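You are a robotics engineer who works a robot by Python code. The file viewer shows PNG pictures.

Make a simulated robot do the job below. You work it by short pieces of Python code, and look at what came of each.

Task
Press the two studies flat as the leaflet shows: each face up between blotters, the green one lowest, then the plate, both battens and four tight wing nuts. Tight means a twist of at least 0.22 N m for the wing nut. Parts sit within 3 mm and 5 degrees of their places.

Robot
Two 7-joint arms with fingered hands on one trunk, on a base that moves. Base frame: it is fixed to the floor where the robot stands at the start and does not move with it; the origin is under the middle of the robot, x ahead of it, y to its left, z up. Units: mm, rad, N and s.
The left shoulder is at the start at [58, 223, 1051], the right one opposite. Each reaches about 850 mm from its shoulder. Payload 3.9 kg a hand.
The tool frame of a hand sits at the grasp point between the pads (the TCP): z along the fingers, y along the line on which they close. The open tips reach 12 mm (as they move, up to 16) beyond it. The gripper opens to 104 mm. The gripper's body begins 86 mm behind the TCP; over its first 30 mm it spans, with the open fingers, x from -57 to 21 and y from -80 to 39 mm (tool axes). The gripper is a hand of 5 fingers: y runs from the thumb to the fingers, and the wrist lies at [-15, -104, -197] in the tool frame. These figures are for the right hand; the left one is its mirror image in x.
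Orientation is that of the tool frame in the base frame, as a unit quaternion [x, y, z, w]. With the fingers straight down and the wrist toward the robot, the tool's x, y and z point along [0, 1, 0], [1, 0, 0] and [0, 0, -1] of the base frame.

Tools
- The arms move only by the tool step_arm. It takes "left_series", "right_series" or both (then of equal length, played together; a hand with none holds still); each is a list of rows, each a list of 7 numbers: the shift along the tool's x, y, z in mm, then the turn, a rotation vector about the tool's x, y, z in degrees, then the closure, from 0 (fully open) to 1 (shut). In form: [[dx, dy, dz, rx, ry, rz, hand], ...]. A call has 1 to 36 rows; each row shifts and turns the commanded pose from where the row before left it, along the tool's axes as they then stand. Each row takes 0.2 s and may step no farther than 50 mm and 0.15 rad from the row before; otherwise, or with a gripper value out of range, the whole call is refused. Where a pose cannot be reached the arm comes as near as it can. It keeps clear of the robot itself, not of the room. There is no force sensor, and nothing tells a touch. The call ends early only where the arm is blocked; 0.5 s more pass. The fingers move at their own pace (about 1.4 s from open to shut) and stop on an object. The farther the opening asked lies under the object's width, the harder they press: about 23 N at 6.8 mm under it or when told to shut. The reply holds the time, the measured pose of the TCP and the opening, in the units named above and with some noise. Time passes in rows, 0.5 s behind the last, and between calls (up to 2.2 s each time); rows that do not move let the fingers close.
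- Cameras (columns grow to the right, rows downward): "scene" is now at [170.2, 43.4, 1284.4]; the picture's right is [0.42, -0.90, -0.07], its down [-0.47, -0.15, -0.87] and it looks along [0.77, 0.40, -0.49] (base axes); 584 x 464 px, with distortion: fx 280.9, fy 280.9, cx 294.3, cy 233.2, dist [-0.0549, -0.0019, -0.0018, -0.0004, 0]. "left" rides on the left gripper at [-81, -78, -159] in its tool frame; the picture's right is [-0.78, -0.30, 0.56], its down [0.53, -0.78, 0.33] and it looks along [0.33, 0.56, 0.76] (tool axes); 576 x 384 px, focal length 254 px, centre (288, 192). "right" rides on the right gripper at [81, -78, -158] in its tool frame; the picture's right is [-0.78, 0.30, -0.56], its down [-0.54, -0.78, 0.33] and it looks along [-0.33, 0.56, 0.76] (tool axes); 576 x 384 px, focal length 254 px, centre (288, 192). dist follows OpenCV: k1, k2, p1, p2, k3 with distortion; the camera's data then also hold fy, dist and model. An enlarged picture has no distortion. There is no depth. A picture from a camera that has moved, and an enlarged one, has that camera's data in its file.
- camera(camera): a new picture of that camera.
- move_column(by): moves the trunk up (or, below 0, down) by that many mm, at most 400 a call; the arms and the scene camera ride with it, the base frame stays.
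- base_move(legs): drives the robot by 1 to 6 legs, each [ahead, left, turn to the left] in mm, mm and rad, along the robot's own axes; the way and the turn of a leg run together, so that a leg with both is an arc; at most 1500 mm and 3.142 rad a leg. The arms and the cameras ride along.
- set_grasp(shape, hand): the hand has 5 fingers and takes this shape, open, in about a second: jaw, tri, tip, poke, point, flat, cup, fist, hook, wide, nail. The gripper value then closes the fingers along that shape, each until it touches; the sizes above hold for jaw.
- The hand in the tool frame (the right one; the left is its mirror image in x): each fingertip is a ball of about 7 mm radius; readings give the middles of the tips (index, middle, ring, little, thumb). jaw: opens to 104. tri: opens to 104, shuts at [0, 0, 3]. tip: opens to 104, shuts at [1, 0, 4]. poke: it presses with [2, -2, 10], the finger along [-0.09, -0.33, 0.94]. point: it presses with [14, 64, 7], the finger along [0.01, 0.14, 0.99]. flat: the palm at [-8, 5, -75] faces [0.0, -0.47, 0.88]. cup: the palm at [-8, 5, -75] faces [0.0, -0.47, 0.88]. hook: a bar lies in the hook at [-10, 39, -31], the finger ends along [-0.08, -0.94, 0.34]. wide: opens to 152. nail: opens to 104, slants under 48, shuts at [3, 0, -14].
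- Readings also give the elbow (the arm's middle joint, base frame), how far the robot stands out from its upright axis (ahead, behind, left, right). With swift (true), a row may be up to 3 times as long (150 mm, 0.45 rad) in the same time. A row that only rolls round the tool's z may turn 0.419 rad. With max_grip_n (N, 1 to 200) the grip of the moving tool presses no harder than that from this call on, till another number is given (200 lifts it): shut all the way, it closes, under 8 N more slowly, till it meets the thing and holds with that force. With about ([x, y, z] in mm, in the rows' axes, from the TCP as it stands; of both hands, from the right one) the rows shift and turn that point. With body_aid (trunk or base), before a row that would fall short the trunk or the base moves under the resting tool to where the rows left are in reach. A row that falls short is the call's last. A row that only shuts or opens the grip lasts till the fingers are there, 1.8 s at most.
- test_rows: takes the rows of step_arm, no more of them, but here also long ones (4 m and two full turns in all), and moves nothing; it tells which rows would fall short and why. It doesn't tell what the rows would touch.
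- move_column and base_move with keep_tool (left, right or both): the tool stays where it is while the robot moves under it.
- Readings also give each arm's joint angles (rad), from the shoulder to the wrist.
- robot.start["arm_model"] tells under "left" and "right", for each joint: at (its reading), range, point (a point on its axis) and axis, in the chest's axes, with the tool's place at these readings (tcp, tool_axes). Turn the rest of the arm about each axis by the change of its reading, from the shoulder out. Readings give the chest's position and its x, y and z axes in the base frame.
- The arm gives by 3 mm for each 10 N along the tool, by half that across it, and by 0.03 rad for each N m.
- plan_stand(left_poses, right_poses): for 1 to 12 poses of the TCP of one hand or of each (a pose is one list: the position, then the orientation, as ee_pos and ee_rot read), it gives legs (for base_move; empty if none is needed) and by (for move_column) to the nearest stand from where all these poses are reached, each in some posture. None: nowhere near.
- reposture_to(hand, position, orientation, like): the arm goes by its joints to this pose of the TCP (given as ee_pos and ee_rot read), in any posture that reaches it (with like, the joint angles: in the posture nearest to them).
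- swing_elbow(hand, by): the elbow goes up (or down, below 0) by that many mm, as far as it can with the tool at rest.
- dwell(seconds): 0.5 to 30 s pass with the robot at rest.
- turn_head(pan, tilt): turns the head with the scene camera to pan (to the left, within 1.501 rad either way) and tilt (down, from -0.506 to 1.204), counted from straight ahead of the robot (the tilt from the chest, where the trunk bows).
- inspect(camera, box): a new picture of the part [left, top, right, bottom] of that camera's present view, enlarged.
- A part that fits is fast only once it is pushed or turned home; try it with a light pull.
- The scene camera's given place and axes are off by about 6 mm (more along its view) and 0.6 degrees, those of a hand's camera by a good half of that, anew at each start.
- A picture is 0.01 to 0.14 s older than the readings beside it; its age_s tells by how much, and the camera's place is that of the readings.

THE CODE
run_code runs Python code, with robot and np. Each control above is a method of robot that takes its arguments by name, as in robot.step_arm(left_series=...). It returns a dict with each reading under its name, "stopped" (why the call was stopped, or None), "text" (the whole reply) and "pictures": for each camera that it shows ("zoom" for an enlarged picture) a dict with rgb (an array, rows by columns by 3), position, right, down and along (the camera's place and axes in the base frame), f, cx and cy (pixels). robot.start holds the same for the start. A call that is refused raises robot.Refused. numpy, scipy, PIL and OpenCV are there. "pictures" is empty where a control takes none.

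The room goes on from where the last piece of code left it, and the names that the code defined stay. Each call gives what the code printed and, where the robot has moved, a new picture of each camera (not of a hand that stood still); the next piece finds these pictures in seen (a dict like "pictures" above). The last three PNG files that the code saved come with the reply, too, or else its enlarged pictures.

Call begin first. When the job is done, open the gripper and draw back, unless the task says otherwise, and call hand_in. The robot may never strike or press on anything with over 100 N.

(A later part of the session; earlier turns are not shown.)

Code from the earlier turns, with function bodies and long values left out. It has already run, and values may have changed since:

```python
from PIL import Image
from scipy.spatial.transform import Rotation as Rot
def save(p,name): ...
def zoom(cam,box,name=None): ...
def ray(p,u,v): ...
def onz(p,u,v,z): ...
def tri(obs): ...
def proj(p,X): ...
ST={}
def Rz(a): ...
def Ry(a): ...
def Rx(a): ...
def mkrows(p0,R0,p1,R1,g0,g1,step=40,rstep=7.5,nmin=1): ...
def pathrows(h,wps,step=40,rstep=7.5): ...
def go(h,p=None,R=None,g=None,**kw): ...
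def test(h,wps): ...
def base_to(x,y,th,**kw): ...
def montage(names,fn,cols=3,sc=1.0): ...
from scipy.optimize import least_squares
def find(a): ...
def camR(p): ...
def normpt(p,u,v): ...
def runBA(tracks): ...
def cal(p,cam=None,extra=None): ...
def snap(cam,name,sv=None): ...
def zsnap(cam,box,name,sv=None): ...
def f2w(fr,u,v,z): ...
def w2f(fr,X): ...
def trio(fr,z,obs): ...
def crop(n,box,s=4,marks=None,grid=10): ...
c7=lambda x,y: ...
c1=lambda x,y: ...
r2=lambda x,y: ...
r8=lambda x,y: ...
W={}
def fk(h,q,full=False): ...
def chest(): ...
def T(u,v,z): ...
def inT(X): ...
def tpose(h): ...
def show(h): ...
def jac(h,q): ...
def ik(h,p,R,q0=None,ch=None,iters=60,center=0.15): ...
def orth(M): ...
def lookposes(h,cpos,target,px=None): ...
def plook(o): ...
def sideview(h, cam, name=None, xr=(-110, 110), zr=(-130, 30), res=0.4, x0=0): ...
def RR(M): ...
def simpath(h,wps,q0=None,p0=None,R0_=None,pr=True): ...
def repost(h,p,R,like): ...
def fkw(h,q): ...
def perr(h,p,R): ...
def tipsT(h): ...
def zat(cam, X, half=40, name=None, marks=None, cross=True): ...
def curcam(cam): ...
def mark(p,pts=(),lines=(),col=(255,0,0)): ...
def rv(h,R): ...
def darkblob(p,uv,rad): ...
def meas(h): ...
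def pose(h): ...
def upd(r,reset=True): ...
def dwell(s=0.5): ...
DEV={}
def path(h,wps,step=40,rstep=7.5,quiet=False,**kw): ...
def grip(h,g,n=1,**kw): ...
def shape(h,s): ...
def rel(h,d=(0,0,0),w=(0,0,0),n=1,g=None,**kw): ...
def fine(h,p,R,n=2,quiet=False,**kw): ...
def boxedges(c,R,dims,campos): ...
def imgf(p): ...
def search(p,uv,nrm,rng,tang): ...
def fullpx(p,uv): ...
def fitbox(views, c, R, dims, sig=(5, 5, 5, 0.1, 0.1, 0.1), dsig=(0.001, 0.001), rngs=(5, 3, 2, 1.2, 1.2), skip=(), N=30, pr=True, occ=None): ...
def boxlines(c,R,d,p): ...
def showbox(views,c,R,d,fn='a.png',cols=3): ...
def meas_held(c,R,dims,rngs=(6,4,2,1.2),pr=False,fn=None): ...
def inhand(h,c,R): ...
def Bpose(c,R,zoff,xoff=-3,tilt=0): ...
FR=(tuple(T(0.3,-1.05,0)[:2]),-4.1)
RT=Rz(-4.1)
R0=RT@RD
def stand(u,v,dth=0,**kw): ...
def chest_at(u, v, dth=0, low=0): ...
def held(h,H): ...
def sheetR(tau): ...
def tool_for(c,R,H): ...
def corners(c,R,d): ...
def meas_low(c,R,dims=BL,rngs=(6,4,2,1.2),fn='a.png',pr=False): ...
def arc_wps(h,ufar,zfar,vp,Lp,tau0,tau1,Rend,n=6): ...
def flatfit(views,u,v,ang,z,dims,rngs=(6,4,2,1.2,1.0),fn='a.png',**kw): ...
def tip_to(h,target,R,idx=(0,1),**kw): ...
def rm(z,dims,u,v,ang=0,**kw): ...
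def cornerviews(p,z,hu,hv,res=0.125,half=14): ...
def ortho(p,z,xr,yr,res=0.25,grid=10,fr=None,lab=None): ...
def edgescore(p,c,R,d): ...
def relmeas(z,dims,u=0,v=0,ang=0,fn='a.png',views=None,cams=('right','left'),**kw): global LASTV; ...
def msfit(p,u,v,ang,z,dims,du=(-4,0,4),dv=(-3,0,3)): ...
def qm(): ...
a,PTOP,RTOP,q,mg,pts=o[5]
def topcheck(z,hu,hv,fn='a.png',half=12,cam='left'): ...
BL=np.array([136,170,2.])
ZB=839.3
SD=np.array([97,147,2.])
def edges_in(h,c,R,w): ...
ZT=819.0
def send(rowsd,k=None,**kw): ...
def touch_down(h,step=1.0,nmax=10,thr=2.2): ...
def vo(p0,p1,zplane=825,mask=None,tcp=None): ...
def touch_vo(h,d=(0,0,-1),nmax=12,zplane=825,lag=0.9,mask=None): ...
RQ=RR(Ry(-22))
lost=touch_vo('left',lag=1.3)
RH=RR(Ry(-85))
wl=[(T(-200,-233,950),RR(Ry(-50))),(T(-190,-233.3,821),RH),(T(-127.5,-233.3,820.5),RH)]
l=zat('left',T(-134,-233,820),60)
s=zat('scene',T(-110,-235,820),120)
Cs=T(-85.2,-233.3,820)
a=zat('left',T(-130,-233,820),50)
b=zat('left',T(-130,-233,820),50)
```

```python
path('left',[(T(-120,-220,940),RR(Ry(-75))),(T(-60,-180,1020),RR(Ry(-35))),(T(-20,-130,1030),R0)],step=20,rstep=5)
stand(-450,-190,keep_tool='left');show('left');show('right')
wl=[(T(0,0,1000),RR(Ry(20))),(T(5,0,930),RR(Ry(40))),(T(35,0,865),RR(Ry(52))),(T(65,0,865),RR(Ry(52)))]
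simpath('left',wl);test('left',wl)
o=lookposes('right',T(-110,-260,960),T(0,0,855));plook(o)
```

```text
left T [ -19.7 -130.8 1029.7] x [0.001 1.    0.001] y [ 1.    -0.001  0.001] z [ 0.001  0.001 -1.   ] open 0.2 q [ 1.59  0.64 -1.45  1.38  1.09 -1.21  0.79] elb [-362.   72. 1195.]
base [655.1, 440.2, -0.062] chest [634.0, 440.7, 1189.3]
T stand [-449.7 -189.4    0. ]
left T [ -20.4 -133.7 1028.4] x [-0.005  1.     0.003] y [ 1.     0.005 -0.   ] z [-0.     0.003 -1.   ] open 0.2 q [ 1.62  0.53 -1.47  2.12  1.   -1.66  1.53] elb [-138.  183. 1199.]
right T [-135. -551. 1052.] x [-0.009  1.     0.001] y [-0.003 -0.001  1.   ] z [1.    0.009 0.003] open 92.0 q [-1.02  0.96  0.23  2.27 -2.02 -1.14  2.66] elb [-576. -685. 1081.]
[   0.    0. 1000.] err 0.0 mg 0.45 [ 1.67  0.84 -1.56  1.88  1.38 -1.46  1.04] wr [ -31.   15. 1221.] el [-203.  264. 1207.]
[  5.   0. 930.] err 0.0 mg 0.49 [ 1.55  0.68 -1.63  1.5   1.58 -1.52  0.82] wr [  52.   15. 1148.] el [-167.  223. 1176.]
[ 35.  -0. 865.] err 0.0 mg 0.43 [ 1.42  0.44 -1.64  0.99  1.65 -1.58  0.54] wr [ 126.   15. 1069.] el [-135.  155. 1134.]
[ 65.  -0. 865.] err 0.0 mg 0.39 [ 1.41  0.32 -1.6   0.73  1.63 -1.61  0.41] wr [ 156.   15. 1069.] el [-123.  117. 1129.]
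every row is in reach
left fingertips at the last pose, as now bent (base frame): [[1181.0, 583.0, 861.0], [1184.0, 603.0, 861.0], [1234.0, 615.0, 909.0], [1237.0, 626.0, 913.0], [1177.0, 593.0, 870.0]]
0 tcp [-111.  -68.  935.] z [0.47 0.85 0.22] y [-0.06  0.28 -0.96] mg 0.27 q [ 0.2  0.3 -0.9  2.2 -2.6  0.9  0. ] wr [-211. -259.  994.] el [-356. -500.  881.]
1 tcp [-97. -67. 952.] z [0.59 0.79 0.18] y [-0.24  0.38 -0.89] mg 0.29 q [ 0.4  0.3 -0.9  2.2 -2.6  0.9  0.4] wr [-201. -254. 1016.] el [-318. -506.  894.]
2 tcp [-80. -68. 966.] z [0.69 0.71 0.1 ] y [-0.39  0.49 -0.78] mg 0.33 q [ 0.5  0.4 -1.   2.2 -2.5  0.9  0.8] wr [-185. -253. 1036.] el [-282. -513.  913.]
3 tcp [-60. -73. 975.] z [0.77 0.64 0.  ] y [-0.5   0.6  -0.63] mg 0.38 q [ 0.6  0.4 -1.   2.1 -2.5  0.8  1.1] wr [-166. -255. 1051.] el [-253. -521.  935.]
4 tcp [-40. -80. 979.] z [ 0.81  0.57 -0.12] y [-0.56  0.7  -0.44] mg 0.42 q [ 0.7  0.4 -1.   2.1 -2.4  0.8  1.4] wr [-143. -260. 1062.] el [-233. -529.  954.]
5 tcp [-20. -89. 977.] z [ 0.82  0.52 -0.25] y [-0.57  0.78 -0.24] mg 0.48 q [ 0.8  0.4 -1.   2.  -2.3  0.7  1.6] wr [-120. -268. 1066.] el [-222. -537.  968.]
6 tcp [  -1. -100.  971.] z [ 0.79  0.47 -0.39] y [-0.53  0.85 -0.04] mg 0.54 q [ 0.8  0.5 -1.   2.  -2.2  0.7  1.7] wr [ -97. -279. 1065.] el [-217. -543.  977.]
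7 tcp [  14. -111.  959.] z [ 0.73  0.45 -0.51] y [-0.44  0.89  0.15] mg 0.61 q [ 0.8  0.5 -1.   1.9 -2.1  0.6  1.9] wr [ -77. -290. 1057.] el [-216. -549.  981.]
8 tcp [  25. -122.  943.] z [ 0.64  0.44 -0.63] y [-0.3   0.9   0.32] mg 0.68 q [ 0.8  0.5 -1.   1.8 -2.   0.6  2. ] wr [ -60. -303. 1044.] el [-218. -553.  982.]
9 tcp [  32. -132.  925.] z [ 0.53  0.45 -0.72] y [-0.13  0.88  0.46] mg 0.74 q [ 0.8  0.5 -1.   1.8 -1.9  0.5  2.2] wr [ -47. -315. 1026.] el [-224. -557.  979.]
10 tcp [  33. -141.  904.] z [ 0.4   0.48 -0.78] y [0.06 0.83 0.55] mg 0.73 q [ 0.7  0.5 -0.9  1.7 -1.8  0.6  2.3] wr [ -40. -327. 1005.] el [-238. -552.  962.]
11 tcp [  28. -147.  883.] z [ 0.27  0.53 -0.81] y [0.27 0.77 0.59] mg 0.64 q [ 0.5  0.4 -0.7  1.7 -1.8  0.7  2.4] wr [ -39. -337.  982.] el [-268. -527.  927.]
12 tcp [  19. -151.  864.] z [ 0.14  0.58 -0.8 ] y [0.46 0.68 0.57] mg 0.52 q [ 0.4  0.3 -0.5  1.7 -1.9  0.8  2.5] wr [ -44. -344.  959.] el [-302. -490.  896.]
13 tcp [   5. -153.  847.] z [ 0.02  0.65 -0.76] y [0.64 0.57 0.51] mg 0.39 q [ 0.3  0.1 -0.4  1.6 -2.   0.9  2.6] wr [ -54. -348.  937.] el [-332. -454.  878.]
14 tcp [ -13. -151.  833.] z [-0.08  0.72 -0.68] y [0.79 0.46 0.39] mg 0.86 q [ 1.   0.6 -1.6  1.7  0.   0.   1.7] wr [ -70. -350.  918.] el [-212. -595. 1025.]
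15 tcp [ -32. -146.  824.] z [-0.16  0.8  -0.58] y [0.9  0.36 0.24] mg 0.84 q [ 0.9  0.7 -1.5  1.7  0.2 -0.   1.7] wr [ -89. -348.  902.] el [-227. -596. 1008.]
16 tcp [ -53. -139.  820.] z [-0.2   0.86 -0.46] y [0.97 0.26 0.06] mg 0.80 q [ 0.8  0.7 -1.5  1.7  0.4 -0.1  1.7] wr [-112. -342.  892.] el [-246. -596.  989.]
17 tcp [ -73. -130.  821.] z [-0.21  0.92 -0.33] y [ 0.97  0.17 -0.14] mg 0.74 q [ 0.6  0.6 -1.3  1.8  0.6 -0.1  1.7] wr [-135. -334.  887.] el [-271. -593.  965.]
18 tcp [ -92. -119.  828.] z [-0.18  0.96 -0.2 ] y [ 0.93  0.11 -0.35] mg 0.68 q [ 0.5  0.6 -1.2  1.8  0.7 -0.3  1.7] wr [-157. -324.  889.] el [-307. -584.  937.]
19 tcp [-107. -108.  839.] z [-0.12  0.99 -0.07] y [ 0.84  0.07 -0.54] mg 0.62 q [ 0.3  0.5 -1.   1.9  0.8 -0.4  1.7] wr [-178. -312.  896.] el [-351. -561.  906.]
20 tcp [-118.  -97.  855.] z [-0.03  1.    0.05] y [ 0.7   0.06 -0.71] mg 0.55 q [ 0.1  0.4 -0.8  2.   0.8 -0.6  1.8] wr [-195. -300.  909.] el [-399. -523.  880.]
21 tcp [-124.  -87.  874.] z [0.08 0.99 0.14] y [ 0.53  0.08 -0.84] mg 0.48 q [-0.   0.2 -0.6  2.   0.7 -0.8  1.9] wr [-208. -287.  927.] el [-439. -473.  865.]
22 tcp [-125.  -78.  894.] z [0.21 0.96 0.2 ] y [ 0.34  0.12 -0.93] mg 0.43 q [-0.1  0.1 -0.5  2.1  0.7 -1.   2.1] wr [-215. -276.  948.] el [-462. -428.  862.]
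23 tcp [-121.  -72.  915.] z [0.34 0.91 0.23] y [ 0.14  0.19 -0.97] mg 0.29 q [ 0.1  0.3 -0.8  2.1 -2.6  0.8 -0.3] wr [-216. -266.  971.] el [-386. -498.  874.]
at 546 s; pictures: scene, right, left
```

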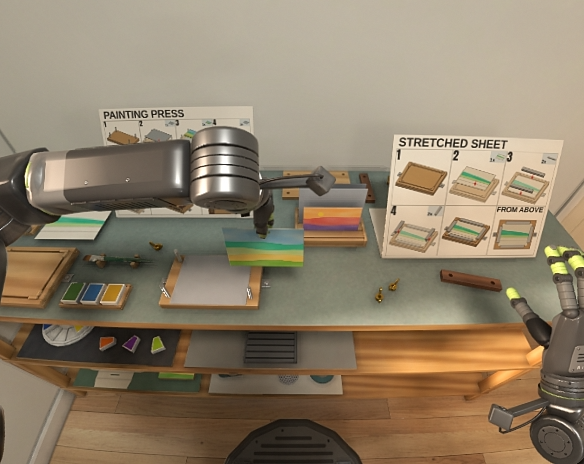

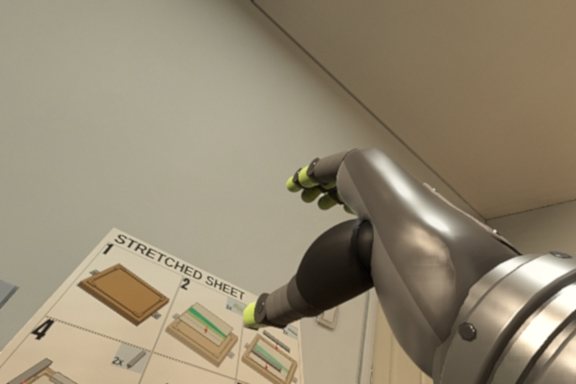

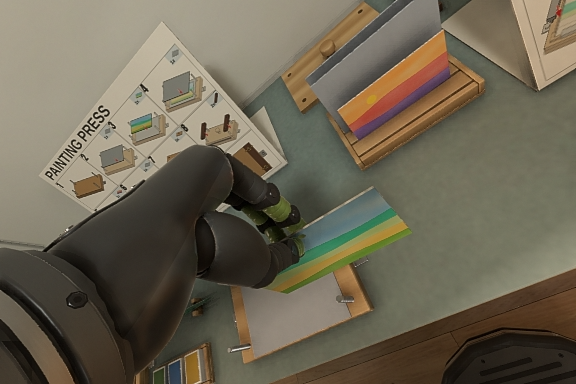

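```python
RV2=RR(Rz(55)@Ry(-15))
wr=[(T(-60,-480,1080),RR(Ry(-45))),(T(-40,-400,1050),RR(Ry(-15))),(T(-20,-290,990),RV2)]
simpath('right',wr)
go('left',T(0,0,1000),RR(Ry(10)),step=20,rstep=4)
path('right',wr,step=30,rstep=6)
p,Rh=pose('left')
def faceR(tau):
    t=np.radians(tau);return RT@np.array([[np.cos(t),0,np.sin(t)],[0,1,0],[-np.sin(t),0,np.cos(t)]]).T
Rs=faceR(62);cs=p+Rh@np.array([0,0,3.5])-Rs[:,0]*39
vs=[zat('left',cs,130),zat('scene',cs,110),zat('right',cs,130)]
cs,Rs,_=fitbox(vs,cs,Rs,SD,rngs=(12,8,5,3,2,1.2),sig=(8,8,8,.2,.3,.2));showbox(vs,cs,Rs,SD);HL=inhand('left',cs,Rs);print(HL,corners(cs,Rs,SD))
```

```text
[ -60. -480. 1080.] err 154.9 mg 0.01 [-0.52  1.17  0.44  2.5   0.08 -0.98  1.16] wr [-240. -538. 1127.] el [-478. -719. 1075.]
[ -40. -400. 1050.] err 135.6 mg 0.01 [-0.6   2.23  0.61  2.49  0.77 -1.04  1.79] wr [-192. -415. 1213.] el [-296. -666. 1348.]
[ -20. -290.  990.] err 0.0 mg 0.05 [-0.87  2.39  0.58  2.14  0.56 -0.1   1.29] wr [ -95. -423. 1154.] el [-229. -630. 1329.]
left T [  1.1   0.9 999.3] x [-0.     1.     0.001] y [ 0.985  0.    -0.172] z [-0.172  0.001 -0.985] open 0.2 q [ 1.55  0.9  -1.44  2.04  1.16 -1.47  1.13] elb [-214.  284. 1183.]
note: off by [ -87.  -233.3   73.9]
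right T [-106.5 -522.9 1063. ] x [-0.007  1.     0.006] y [ 0.29  -0.003  0.957] z [ 0.957  0.008 -0.29 ] open 92.0 q [-1.    0.85  0.42  2.52 -1.56 -0.64  2.29] elb [-598. -664. 1060.]
c [-13.42   1.44 956.87] dims [ 97. 147.   2.] axes(T)
 [[0.276, -0.008, 0.961], [0.018, 1.0, 0.003], [-0.961, 0.016, 0.276]]
 resid [(0, 0, 12, -0.09), (0, 1, 30, -0.01), (0, 2, 16, 0.08), (0, 3, 22, 0.16), (1, 0, 23, 0.05), (1, 1, 26, -0.02), (1, 2, 0, -0.8), (1, 3, 25, -0.09)]
(array([ 0.519, -7.043, 44.294]), array([[-0.007,  1.   ,  0.017],
       [ 0.107,  0.017, -0.994],
       [-0.994, -0.005, -0.107]])) [[   1.3   74.6 1003.7]
 [  -1.3  -72.4 1003.3]
 [ -28.1  -71.7  910. ]
 [ -25.5   75.3  910.5]]
at 550 s; pictures: scene, right, left, a.png
```

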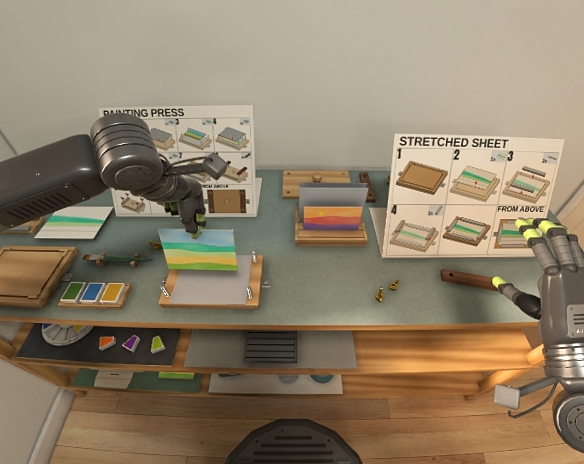

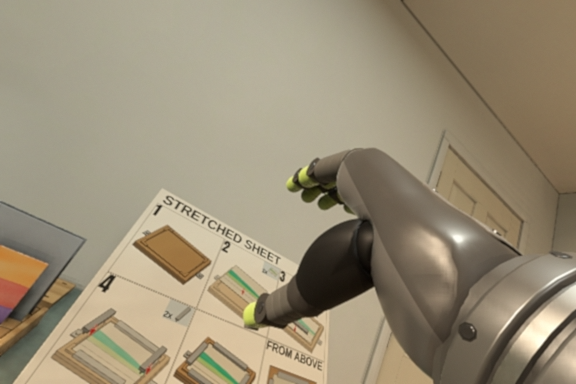

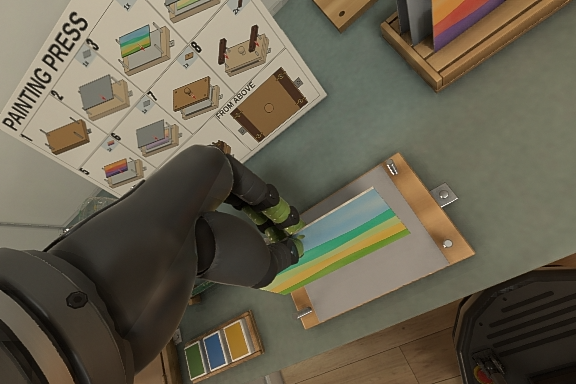

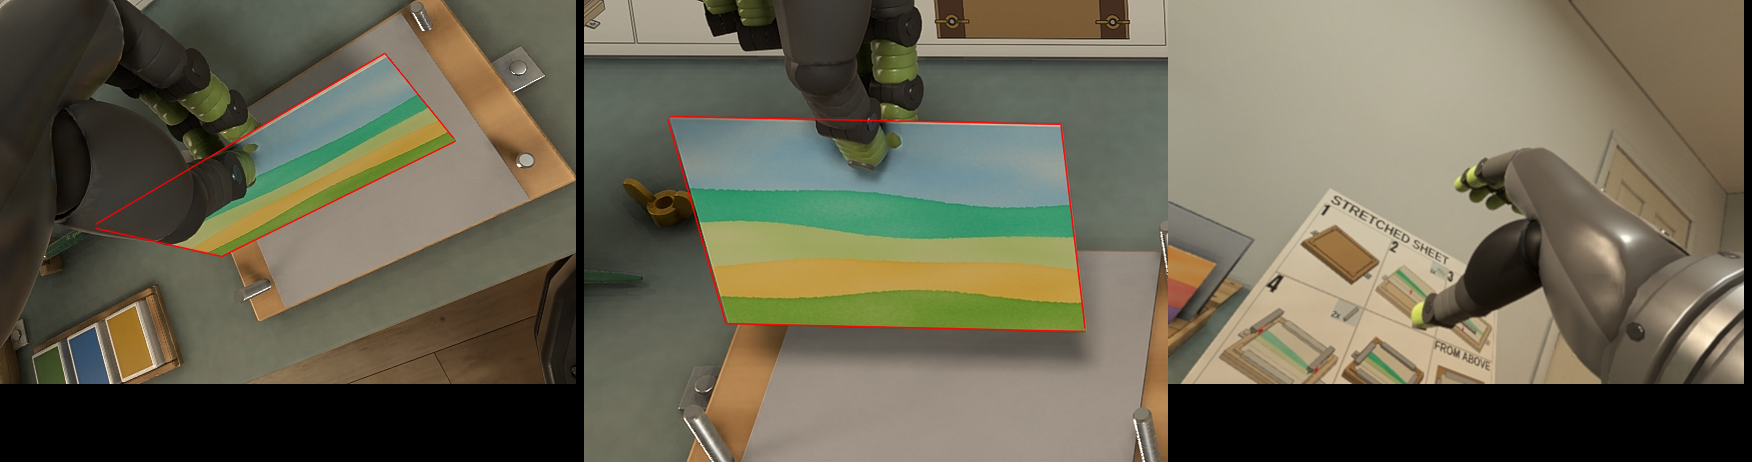

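```python
def path(h,wps,step=40,rstep=7.5,quiet=False,**kw):
    rows,g=pathrows(h,wps,step,rstep);r=None
    for i in range(0,len(rows),36):
        r=send({h:rows[i:i+36]},**kw)
        if r.get('stopped'): raise RuntimeError('stopped: '+str(r['stopped']))
        if np.linalg.norm(DEV[h][0])>12: print(r['text']);raise RuntimeError('fell short')
    if not quiet: show(h)
    return r
SD=np.array([97.6,147.5,2.])
def meas2(c,R,dims,rngs=(6,4,2,1.2),fn='a.png',cams=('left','scene'),**kw):
    vs=[zat(k,c,125) for k in cams];c,R,_=fitbox(vs,c,R,dims,rngs=rngs,pr=False,**kw)
    if fn: showbox(vs,c,R,dims,fn,cols=len(vs))
    global LASTV;LASTV=vs
    return c,R
Z1=ZB+2
def lean(tau,ub,vb,zb,H,w=48.8):
    Rs=faceR(tau);return tool_for(T(ub,vb,zb)+Rs[:,0]*w,Rs,H)
p,Rh=lean(42,-48.8,0,Z1+1+35,HL);print(inT(p),(RT.T@Rh)[:,2])
go('left',p,Rh,step=12,rstep=3)
cs,Rs=meas2(*held('left',HL),SD,rngs=(10,6,4,2,1.2));HL=inhand('left',cs,Rs);print(corners(cs,Rs,SD))
p,Rh=lean(42,-48.8,0,Z1+1+10,HL);go('left',p,Rh,step=6,rstep=2)
cs,Rs=meas2(*held('left',HL),SD);HL=inhand('left',cs,Rs);print(corners(cs,Rs,SD),HL)
```

```text
[ 22.265  -0.16  938.253] [-0.667 -0.005 -0.745]
left T [ 21.2  -0.  939.2] x [-0.015  1.     0.004] y [ 0.743  0.014 -0.67 ] z [-0.67  -0.007 -0.743] open 0.2 q [ 1.48  0.63 -1.48  1.4   1.53 -1.64  0.78] elb [-156.  211. 1159.]
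[[ 19.1  74.5 944.8]
 [ 19.8 -73.  943.5]
 [-49.1 -72.7 874.4]
 [-49.8  74.8 875.6]]
left T [ 25.2  -1.1 912.6] x [-0.011  1.    -0.004] y [ 0.706  0.005 -0.708] z [-0.708 -0.01  -0.706] open 0.2 q [ 1.44  0.58 -1.49  1.3   1.54 -1.62  0.73] elb [-150.  200. 1142.]
[[ 24.   73.2 916.6]
 [ 25.4 -74.3 918.3]
 [-47.  -75.8 852.9]
 [-48.4  71.7 851.2]] (array([ 0.342, -6.184, 45.647]), array([[ 0.004,  1.   ,  0.007],
       [ 0.05 ,  0.007, -0.999],
       [-0.999,  0.004, -0.05 ]]))
at 554 s; pictures: scene, left, a.png
```

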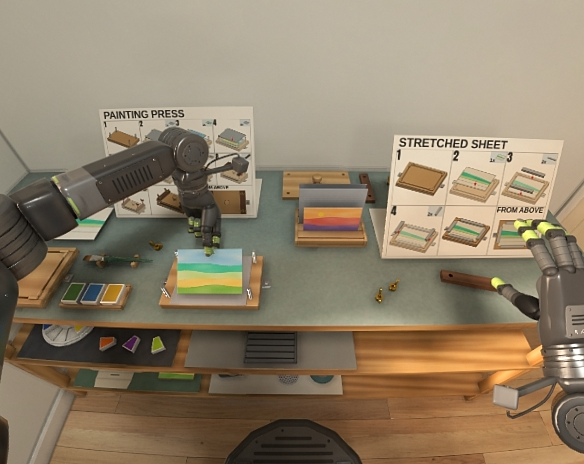

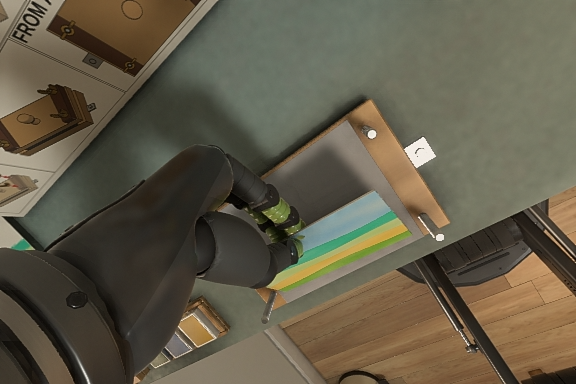

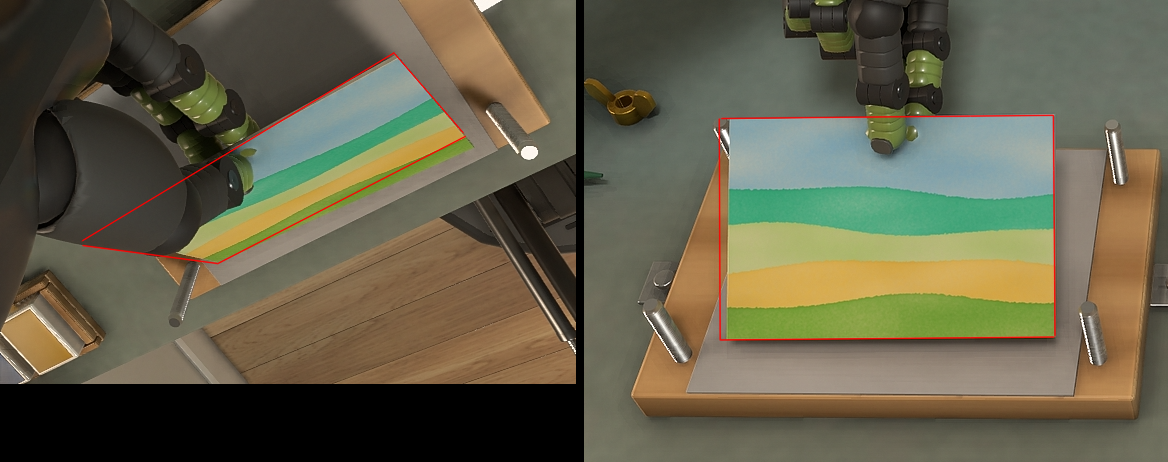

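```python
def pnp(obs,c,R,dims):
    # obs: (view,(sx,sy),(u,v))
    def res(x):
        Rr=R@Rot.from_rotvec(x[3:]).as_matrix()
        return np.concatenate([(proj(p,c+x[:3]+Rr@np.array([s[0]*dims[0]/2,s[1]*dims[1]/2,0]))-np.array(uv)) for p,s,uv in obs])
    r=least_squares(res,np.zeros(6));print('px resid',r.fun.round(1));return c+r.x[:3],R@Rot.from_rotvec(r.x[3:]).as_matrix()
a,b=LASTV
cs,Rs=pnp([(a,(1,-1),(393,55)),(a,(-1,-1),(474,144)),(b,(1,1),(728-584,120)),(b,(1,-1),(1053-584,115)),(b,(-1,-1),(1054-584,337)),(b,(-1,1),(727-584,339))],cs,Rs,SD)
print(corners(cs,Rs,SD))
cs,Rs,_=fitbox([a,b],cs,Rs,SD,rngs=(2,1.2,1));print(corners(cs,Rs,SD));showbox([a,b],cs,Rs,SD,cols=2)
for p in(a,b): print(flatfit([p],0,0,0,ZB-9,(139.4,221,18),fn=None,rngs=(3,2,1.2,1)),flatfit([p],-.7,.5,0,ZB+1,BL,fn=None,rngs=(2,1.2,1)))
```

```text
px resid [ 1.4 -0.5 -1.3  0.   1.   0.2 -0.7 -1.5 -0.5 -0.1 -0.6  1.3]
[[ 29.   72.9 909. ]
 [ 25.8 -74.3 918.9]
 [-50.5 -76.7 858.1]
 [-47.3  70.5 848.2]]
c [-10.84  -2.23 884.25] dims [ 97.6 147.5   2. ] axes(T)
 [[0.775, 0.021, 0.631], [0.03, 0.997, -0.07], [-0.631, 0.073, 0.772]]
 resid [(0, 0, 8, 0.11), (0, 1, 4, 0.09), (0, 3, 11, 0.43), (1, 0, 25, 0.06), (1, 1, 30, -0.01), (1, 2, 24, -0.01), (1, 3, 13, -0.21)]
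[[ 29.2  72.3 909.9]
 [ 24.8 -74.7 920.2]
 [-50.9 -76.8 858.6]
 [-46.5  70.3 848.3]]
[-0.45  0.64 -0.06] [-0.85  0.69 -0.11]
[-0.64  1.01 -0.04] [-0.72  0.05 -0.09]
at 554 s; pictures: a.png
```

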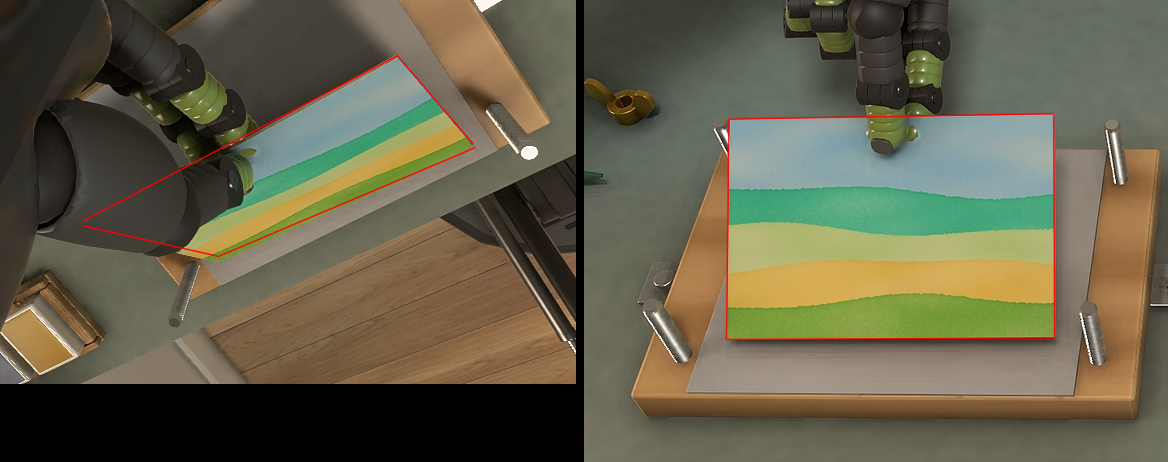

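```python
z=zat('left',T(-48,70,850),45);save(z,'b.png')
cs,Rs=pnp([(a,(1,-1),(393,55)),(a,(-1,-1),(474,144)),(a,(-1,1),(213,265)),(b,(1,1),(728-584,120)),(b,(1,-1),(1053-584,115)),(b,(-1,-1),(1054-584,337)),(b,(-1,1),(727-584,339))],cs,Rs,SD)
print(corners(cs,Rs,SD));showbox([a,b,z],cs,Rs,SD)
```

```text
px resid [ 1.8 -1.5 -1.2  1.   5.4 -4.3 -1.1 -1.4  0.  -1.6 -1.1  0.  -4.3  0.7]
[[ 28.   72.8 911.3]
 [ 26.  -74.5 918.7]
 [-50.7 -76.5 858.4]
 [-48.7  70.8 851. ]]
at 554 s; pictures: b.png, a.png
```

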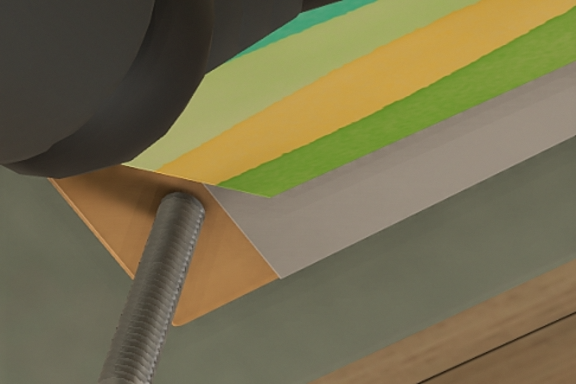

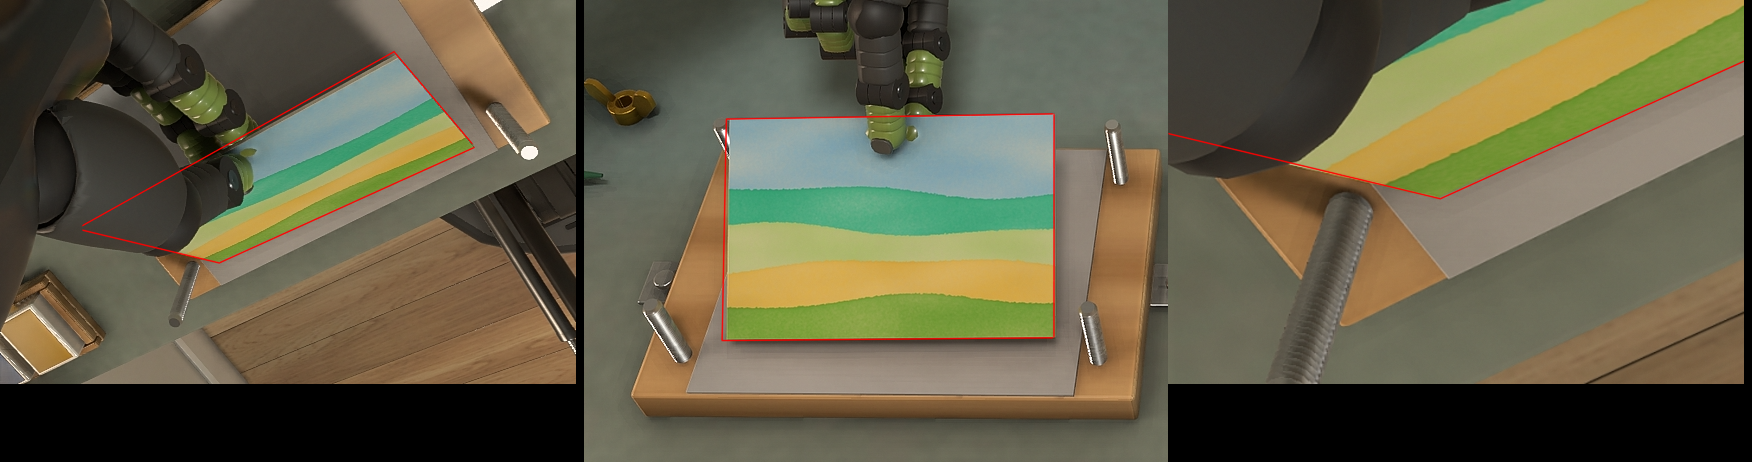

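```python
cs,Rs,_=fitbox([a,b,z],cs,Rs,SD,rngs=(2,1.2,1));print(corners(cs,Rs,SD));HL=inhand('left',cs,Rs)
p,Rh=lean(40,-49.2,0.5,Z1+1+5,HL);go('left',p,Rh,step=4,rstep=1.5)
def meas3(c,R,dims=SD,rngs=(3,2,1.2,1),fn='a.png'):
    vs=[zat('left',c,125),zat('scene',c,115),zat('left',c+R@np.array([-dims[0]/2,dims[1]/2-10,0]),45)]
    c,R,_=fitbox(vs,c,R,dims,rngs=rngs,pr=False);showbox(vs,c,R,dims,fn);global LASTV;LASTV=vs;return c,R
cs,Rs=meas3(*held('left',HL));print(corners(cs,Rs,SD))
```

```text
c [-11.56  -2.06 885.42] dims [ 97.6 147.5   2. ] axes(T)
 [[0.777, 0.018, 0.63], [0.016, 0.999, -0.048], [-0.63, 0.048, 0.775]]
 resid [(0, 0, 15, 0.02), (0, 1, 24, -0.03), (0, 2, 9, 0.0), (0, 3, 7, 0.44), (1, 0, 16, 0.18), (1, 1, 27, -0.06), (1, 3, 13, -0.13), (2, 1, 8, 0.08), (2, 2, 11, 0.07)]
[[ 27.5  72.5 912.6]
 [ 25.2 -74.8 919.7]
 [-50.6 -76.6 858.3]
 [-48.3  70.7 851.1]]
left T [ 24.9   1.2 906.8] x [-0.028  0.999  0.046] y [ 0.716  0.052 -0.696] z [-0.698  0.013 -0.716] open 0.2 q [ 1.44  0.57 -1.51  1.31  1.5  -1.63  0.77] elb [-148.  197. 1145.]
[[ 25.9  75.3 911.1]
 [ 25.5 -72.2 911. ]
 [-49.4 -71.9 848.4]
 [-49.   75.6 848.5]]
at 555 s; pictures: scene, left, a.png
```

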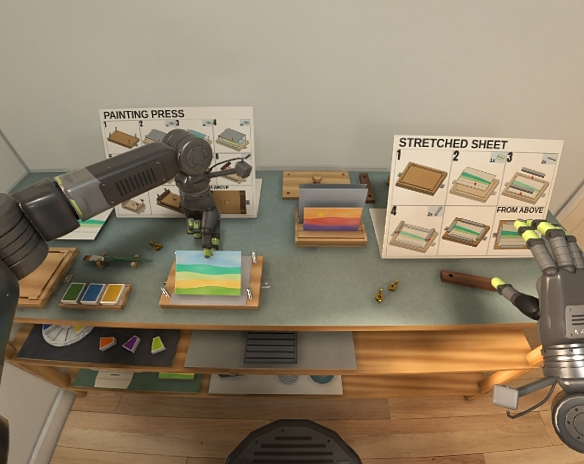

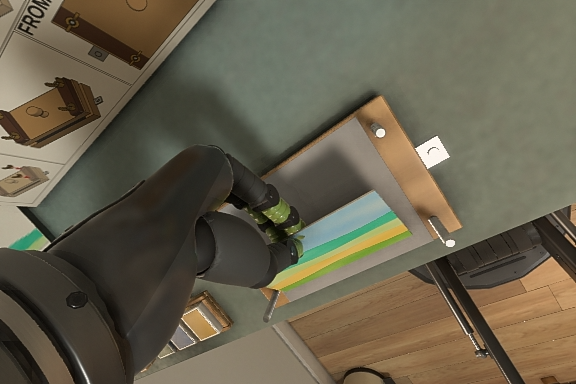

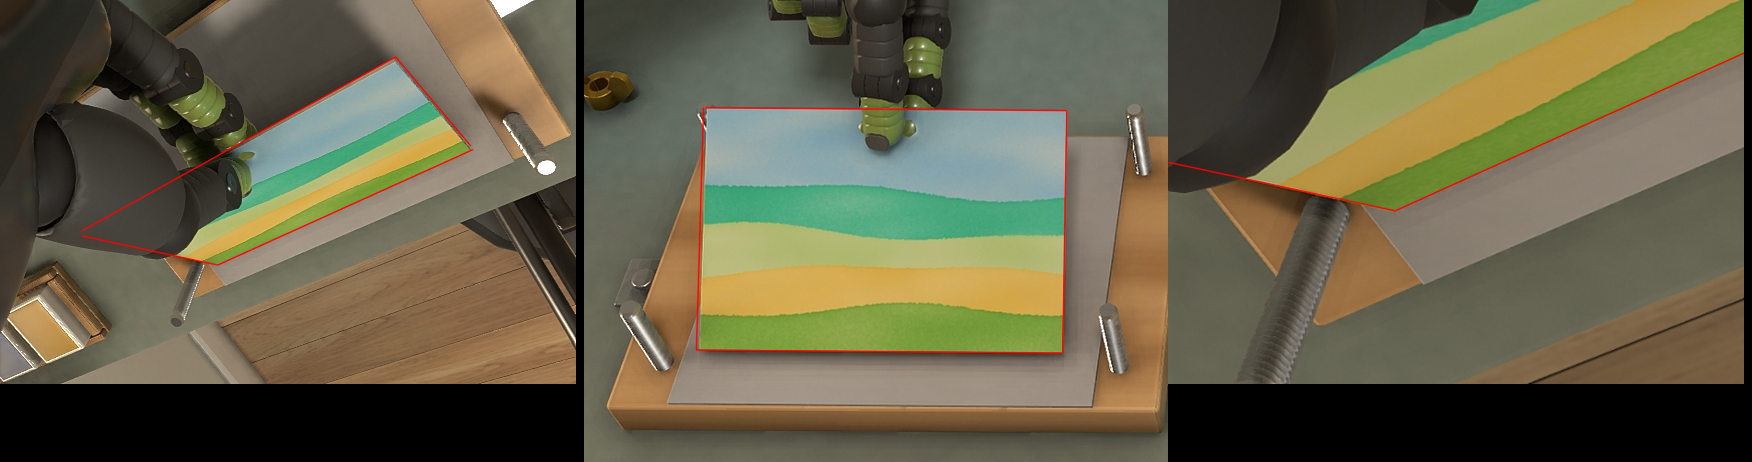

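```python
rel('left',(0,-1,-6.5),n=3,k=0)
cs=cs+RT@np.array([0,-1,-6.5])
def arc_back(h,cs,Rs,tau1,dpitch,w=48.8,n=6,**kw):
    p,Rh=pose(h);pin=p+Rh@np.array([0,0,3.5]);B=cs-Rs[:,0]*w;tau0=np.degrees(np.arcsin(Rs[2,0]));wps=[]
    for s in np.linspace(0,1,n+1)[1:]:
        Q=RT@Ry((tau0-tau1)*s)@RT.T;R1=RT@Ry(dpitch*s)@RT.T@Rh
        wps.append((B+Q@(pin-B)-R1@np.array([0,0,3.5]),R1))
    path(h,wps,step=4,rstep=2,k=0,**kw);return B+Q@(cs-B),Q@Rs
cs,Rs=arc_back('left',cs,Rs,19,7,max_grip_n=5)
cs,Rs=meas3(cs,Rs,rngs=(4,3,2,1.2,1));print(corners(cs,Rs,SD),tipsT('left'))
montage([ortho(p,Z1+1,(-75,-30),(-115,115),0.2,5,FR) for p in LASTV[:2]],'b.png',cols=1)
```

```text
left T [ 40.3   0.2 870.8] x [-0.022  0.999  0.049] y [ 0.626  0.052 -0.778] z [-0.78   0.013 -0.626] open 0.2 q [ 1.38  0.44 -1.52  1.01  1.53 -1.66  0.6 ] elb [-134.  157. 1124.]
[[ 41.3  75.5 874.2]
 [ 42.5 -72.  873.4]
 [-50.  -72.5 842.3]
 [-51.2  75.  843.2]] [[ 39.8  -8.5 865.1]
 [ 39.6   9.  864.8]
 [ 87.4  23.8 916.3]
 [ 90.1  36.  920.6]
 [ 34.   -0.4 875.8]]
at 559 s; pictures: scene, left, a.png, b.png
```

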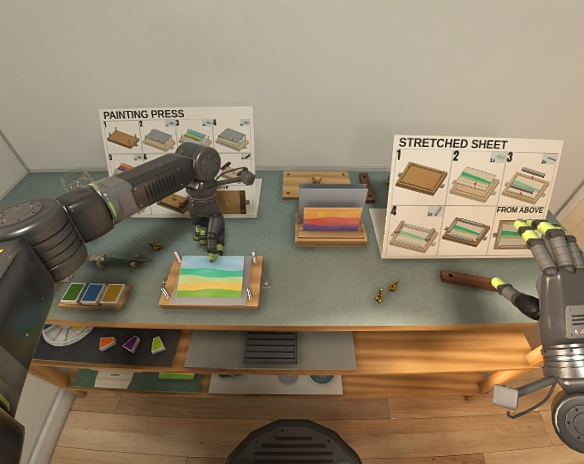

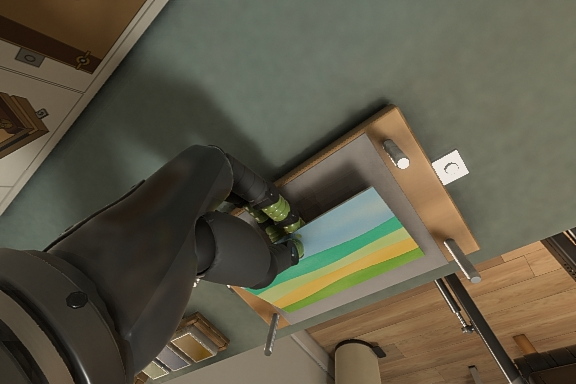

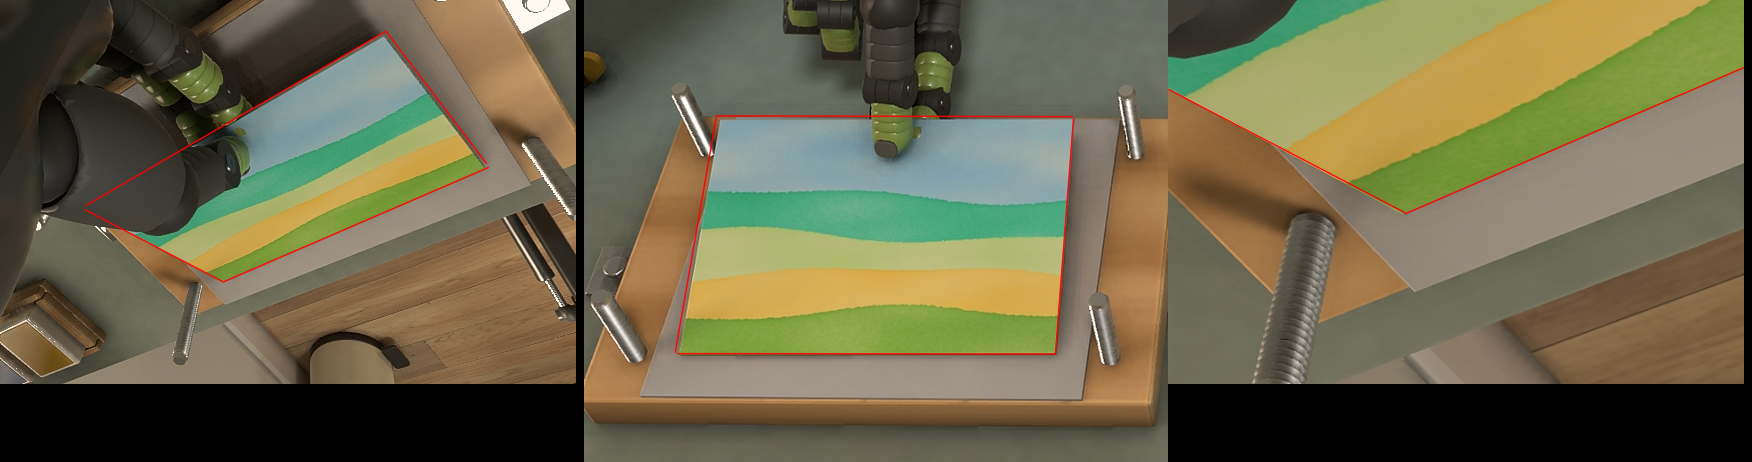

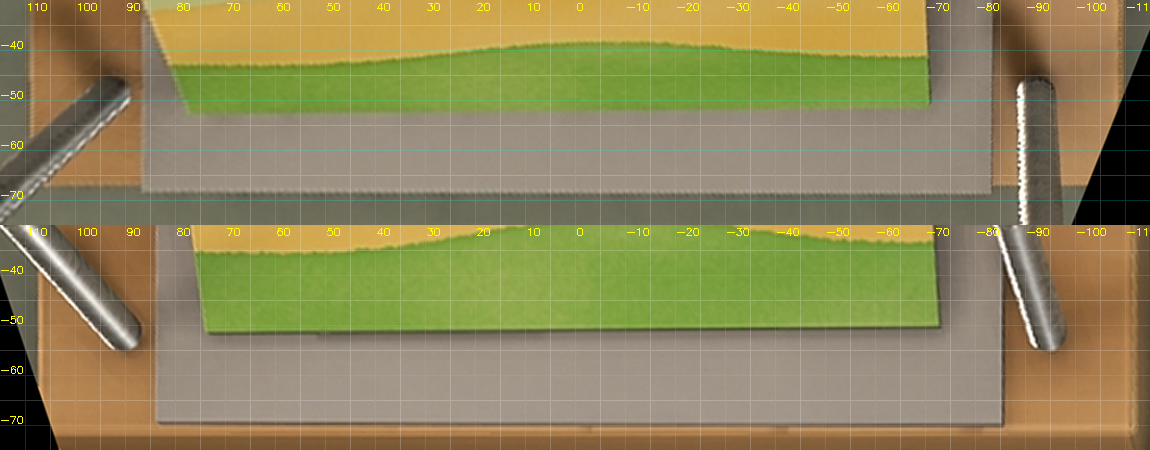

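```python
rel('left',(1.5,-2.0,0),n=3,k=0)
grip('left',0.935,max_grip_n=200);dwell(0.6);print(ST['left_opening'],tipsT('left'))
s0=zat('scene',T(0,0,842),125)
rel('left',(40,0,3),n=1,k=0);dwell(0.5)
rel('left',(-10,0,70),n=3)
s1=zat('scene',T(0,0,842),125)
montage([ortho(p,Z1+1,(-75,75),(-115,115),0.3,5,FR) for p in(s0,s1)],'b.png',cols=2)
```

```text
6.4 [[ 45.1 -10.3 860. ]
 [ 44.6   6.8 861.3]
 [ 79.5  22.5 913.2]
 [ 84.   32.8 917.2]
 [ 32.4  -2.9 879.3]]
at 564 s; pictures: scene, left, b.png
```

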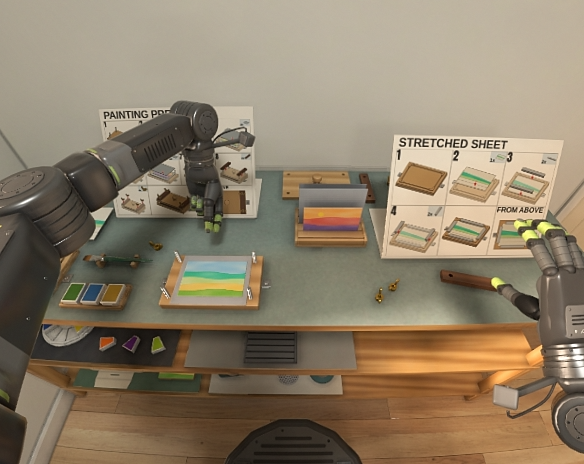

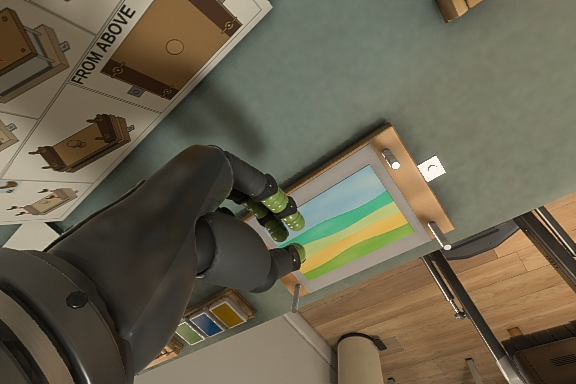

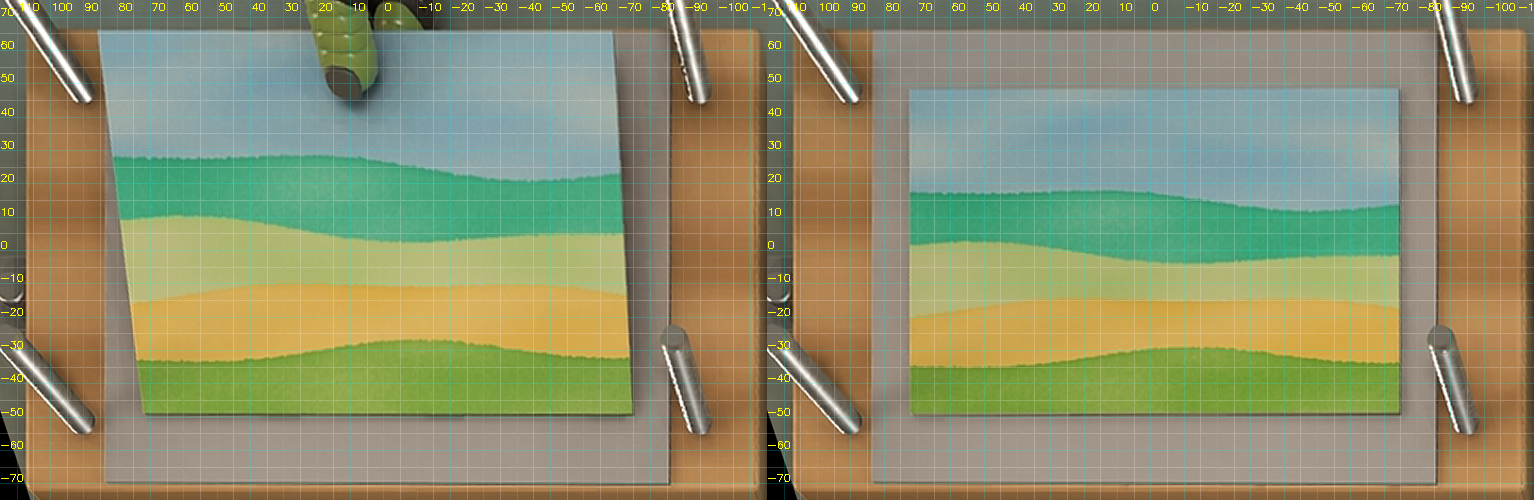

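```python
go('left',T(0,40,960),R0,step=25,rstep=6,quiet=True)
go('left',PTOP+RT@np.array([0,10,10]),RTOP,quiet=True);dwell(.5)
def topmeas(ztop,hu,hv,fn='a.png'):
    ims=[]
    for su in(1,-1):
        for sv in(1,-1):
            q=zat('left',T(su*(hu+70)/2,sv*(hv+110)/2,ztop),50);ims.append(ortho(q,ztop,(min(su*(hu-5),su*74),max(su*(hu-5),su*74)),(min(sv*(hv-5),sv*115),max(sv*(hv-5),sv*115)),0.08,2,FR))
    montage(ims,fn,cols=2);print('cam',inT(q['position']).round())
topmeas(Z1+1,48.8,73.7)
```

```text
cam [   1.    5. 1132.]
at 570 s; pictures: scene, left, a.png
```

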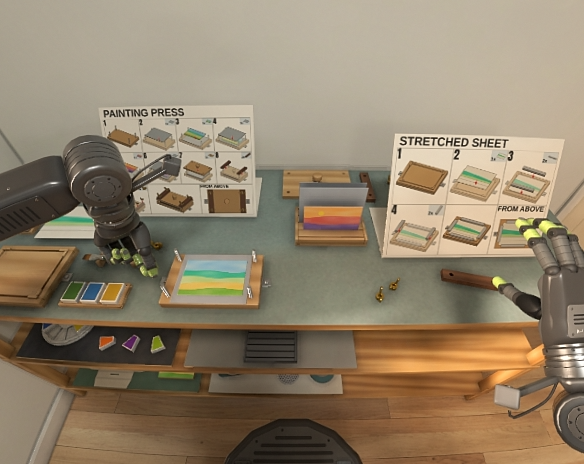

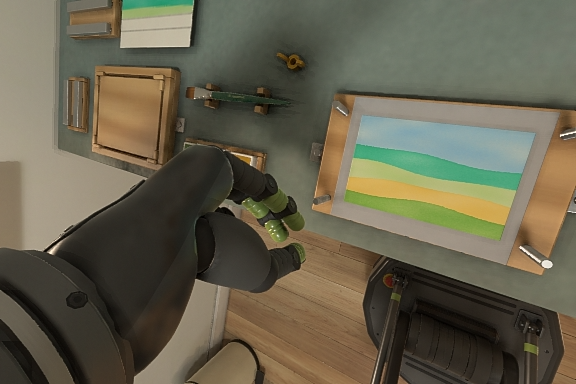

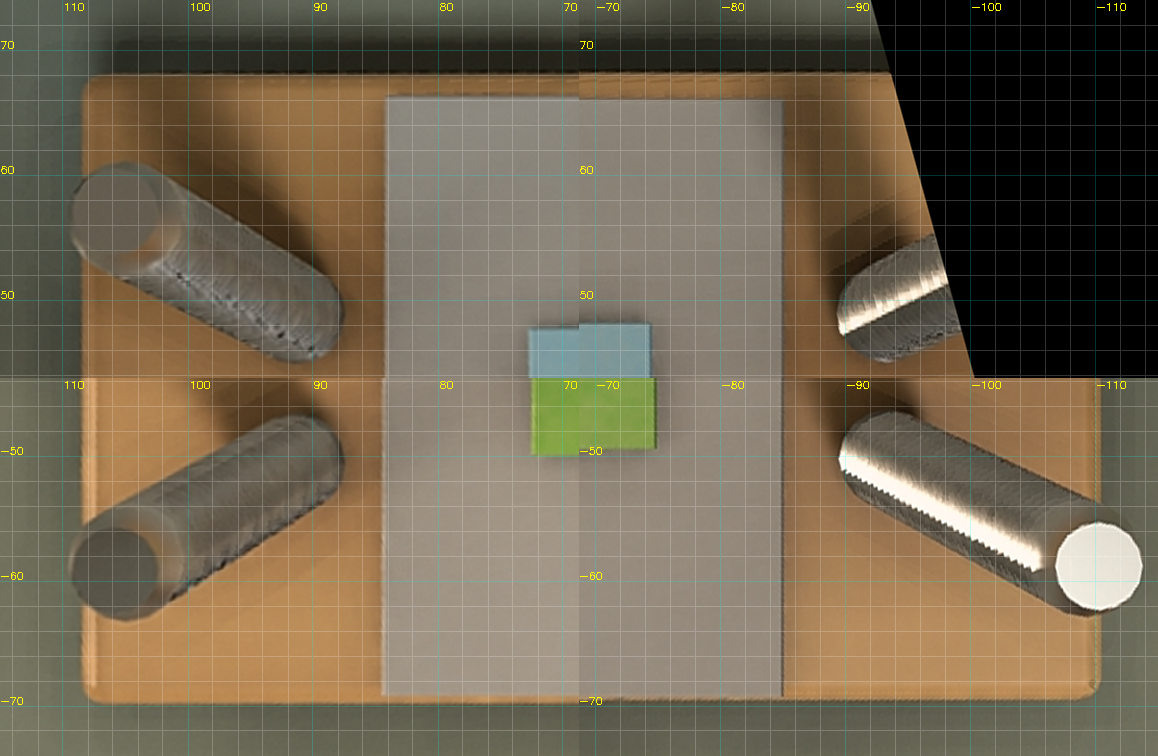

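```python
go('left',T(-20,0,1080),R0,quiet=True)
grip('left',0.923)
stand(-435,-330)
show('right')
b1=(inT(W['b1L'])+inT(W['b1R']))/2;b2=(inT(W['b2L'])+inT(W['b2R']))/2;print(b1,b2)
wl=[(T(120,-260,1060),R0),(T(b1[0]-1,b1[1],1000),R0)]
simpath('left',wl)
path('left',wl,step=25,quiet=True)
fine('left',T(b1[0]-1.5,b1[1],982),R0);dwell(.5);print(tipsT('left'),ST['left_opening'])
p=zat('left',T(b1[0]+10,b1[1]-10,962),60,'t')
Image.fromarray(mark(p,lines=[[W['b1L'],W['b1R']],[W['b2L'],W['b2R']]])).save('a.png')
```

```text
base [662.6, 300.9, -0.079] chest [638.3, 303.2, 1190.5]
T stand [-432.3 -327.8    0. ]
right T [ -95.2 -664.6 1063.8] x [0.006 1.    0.007] y [ 0.291 -0.008  0.957] z [ 0.957 -0.004 -0.291] open 92.0 q [-0.99  0.83  0.41  2.51 -1.58 -0.62  2.3 ] elb [-587. -796. 1061.]
[ 182.826 -285.092  963.151] [ 203.046 -285.391  962.172]
[ 120. -260. 1060.] err 0.0 mg 0.44 [ 1.74  0.47 -1.55  1.63  1.1  -1.39  1.2 ] wr [  16. -245. 1257.] el [-120.   25. 1233.]
[ 182. -285. 1000.] err 0.0 mg 0.68 [ 1.6   0.31 -1.55  1.32  1.   -1.26  1.1 ] wr [  77. -270. 1197.] el [-100.  -24. 1191.]
left T [ 181.4 -285.1  981.9] x [-0.001  1.    -0.   ] y [ 1.     0.001 -0.001] z [-0.001 -0.    -1.   ] open 6.8 q [ 1.53  0.32 -1.5   1.34  0.93 -1.28  1.1 ] elb [ -96.  -20. 1173.]
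[[ 191.4 -294.2  977.8]
 [ 192.5 -276.1  978. ]
 [ 173.2 -259.6 1037.5]
 [ 173.4 -249.2 1043.4]
 [ 168.8 -285.6  980. ]] 6.8
at 580 s; pictures: scene, right, left, a.png
```

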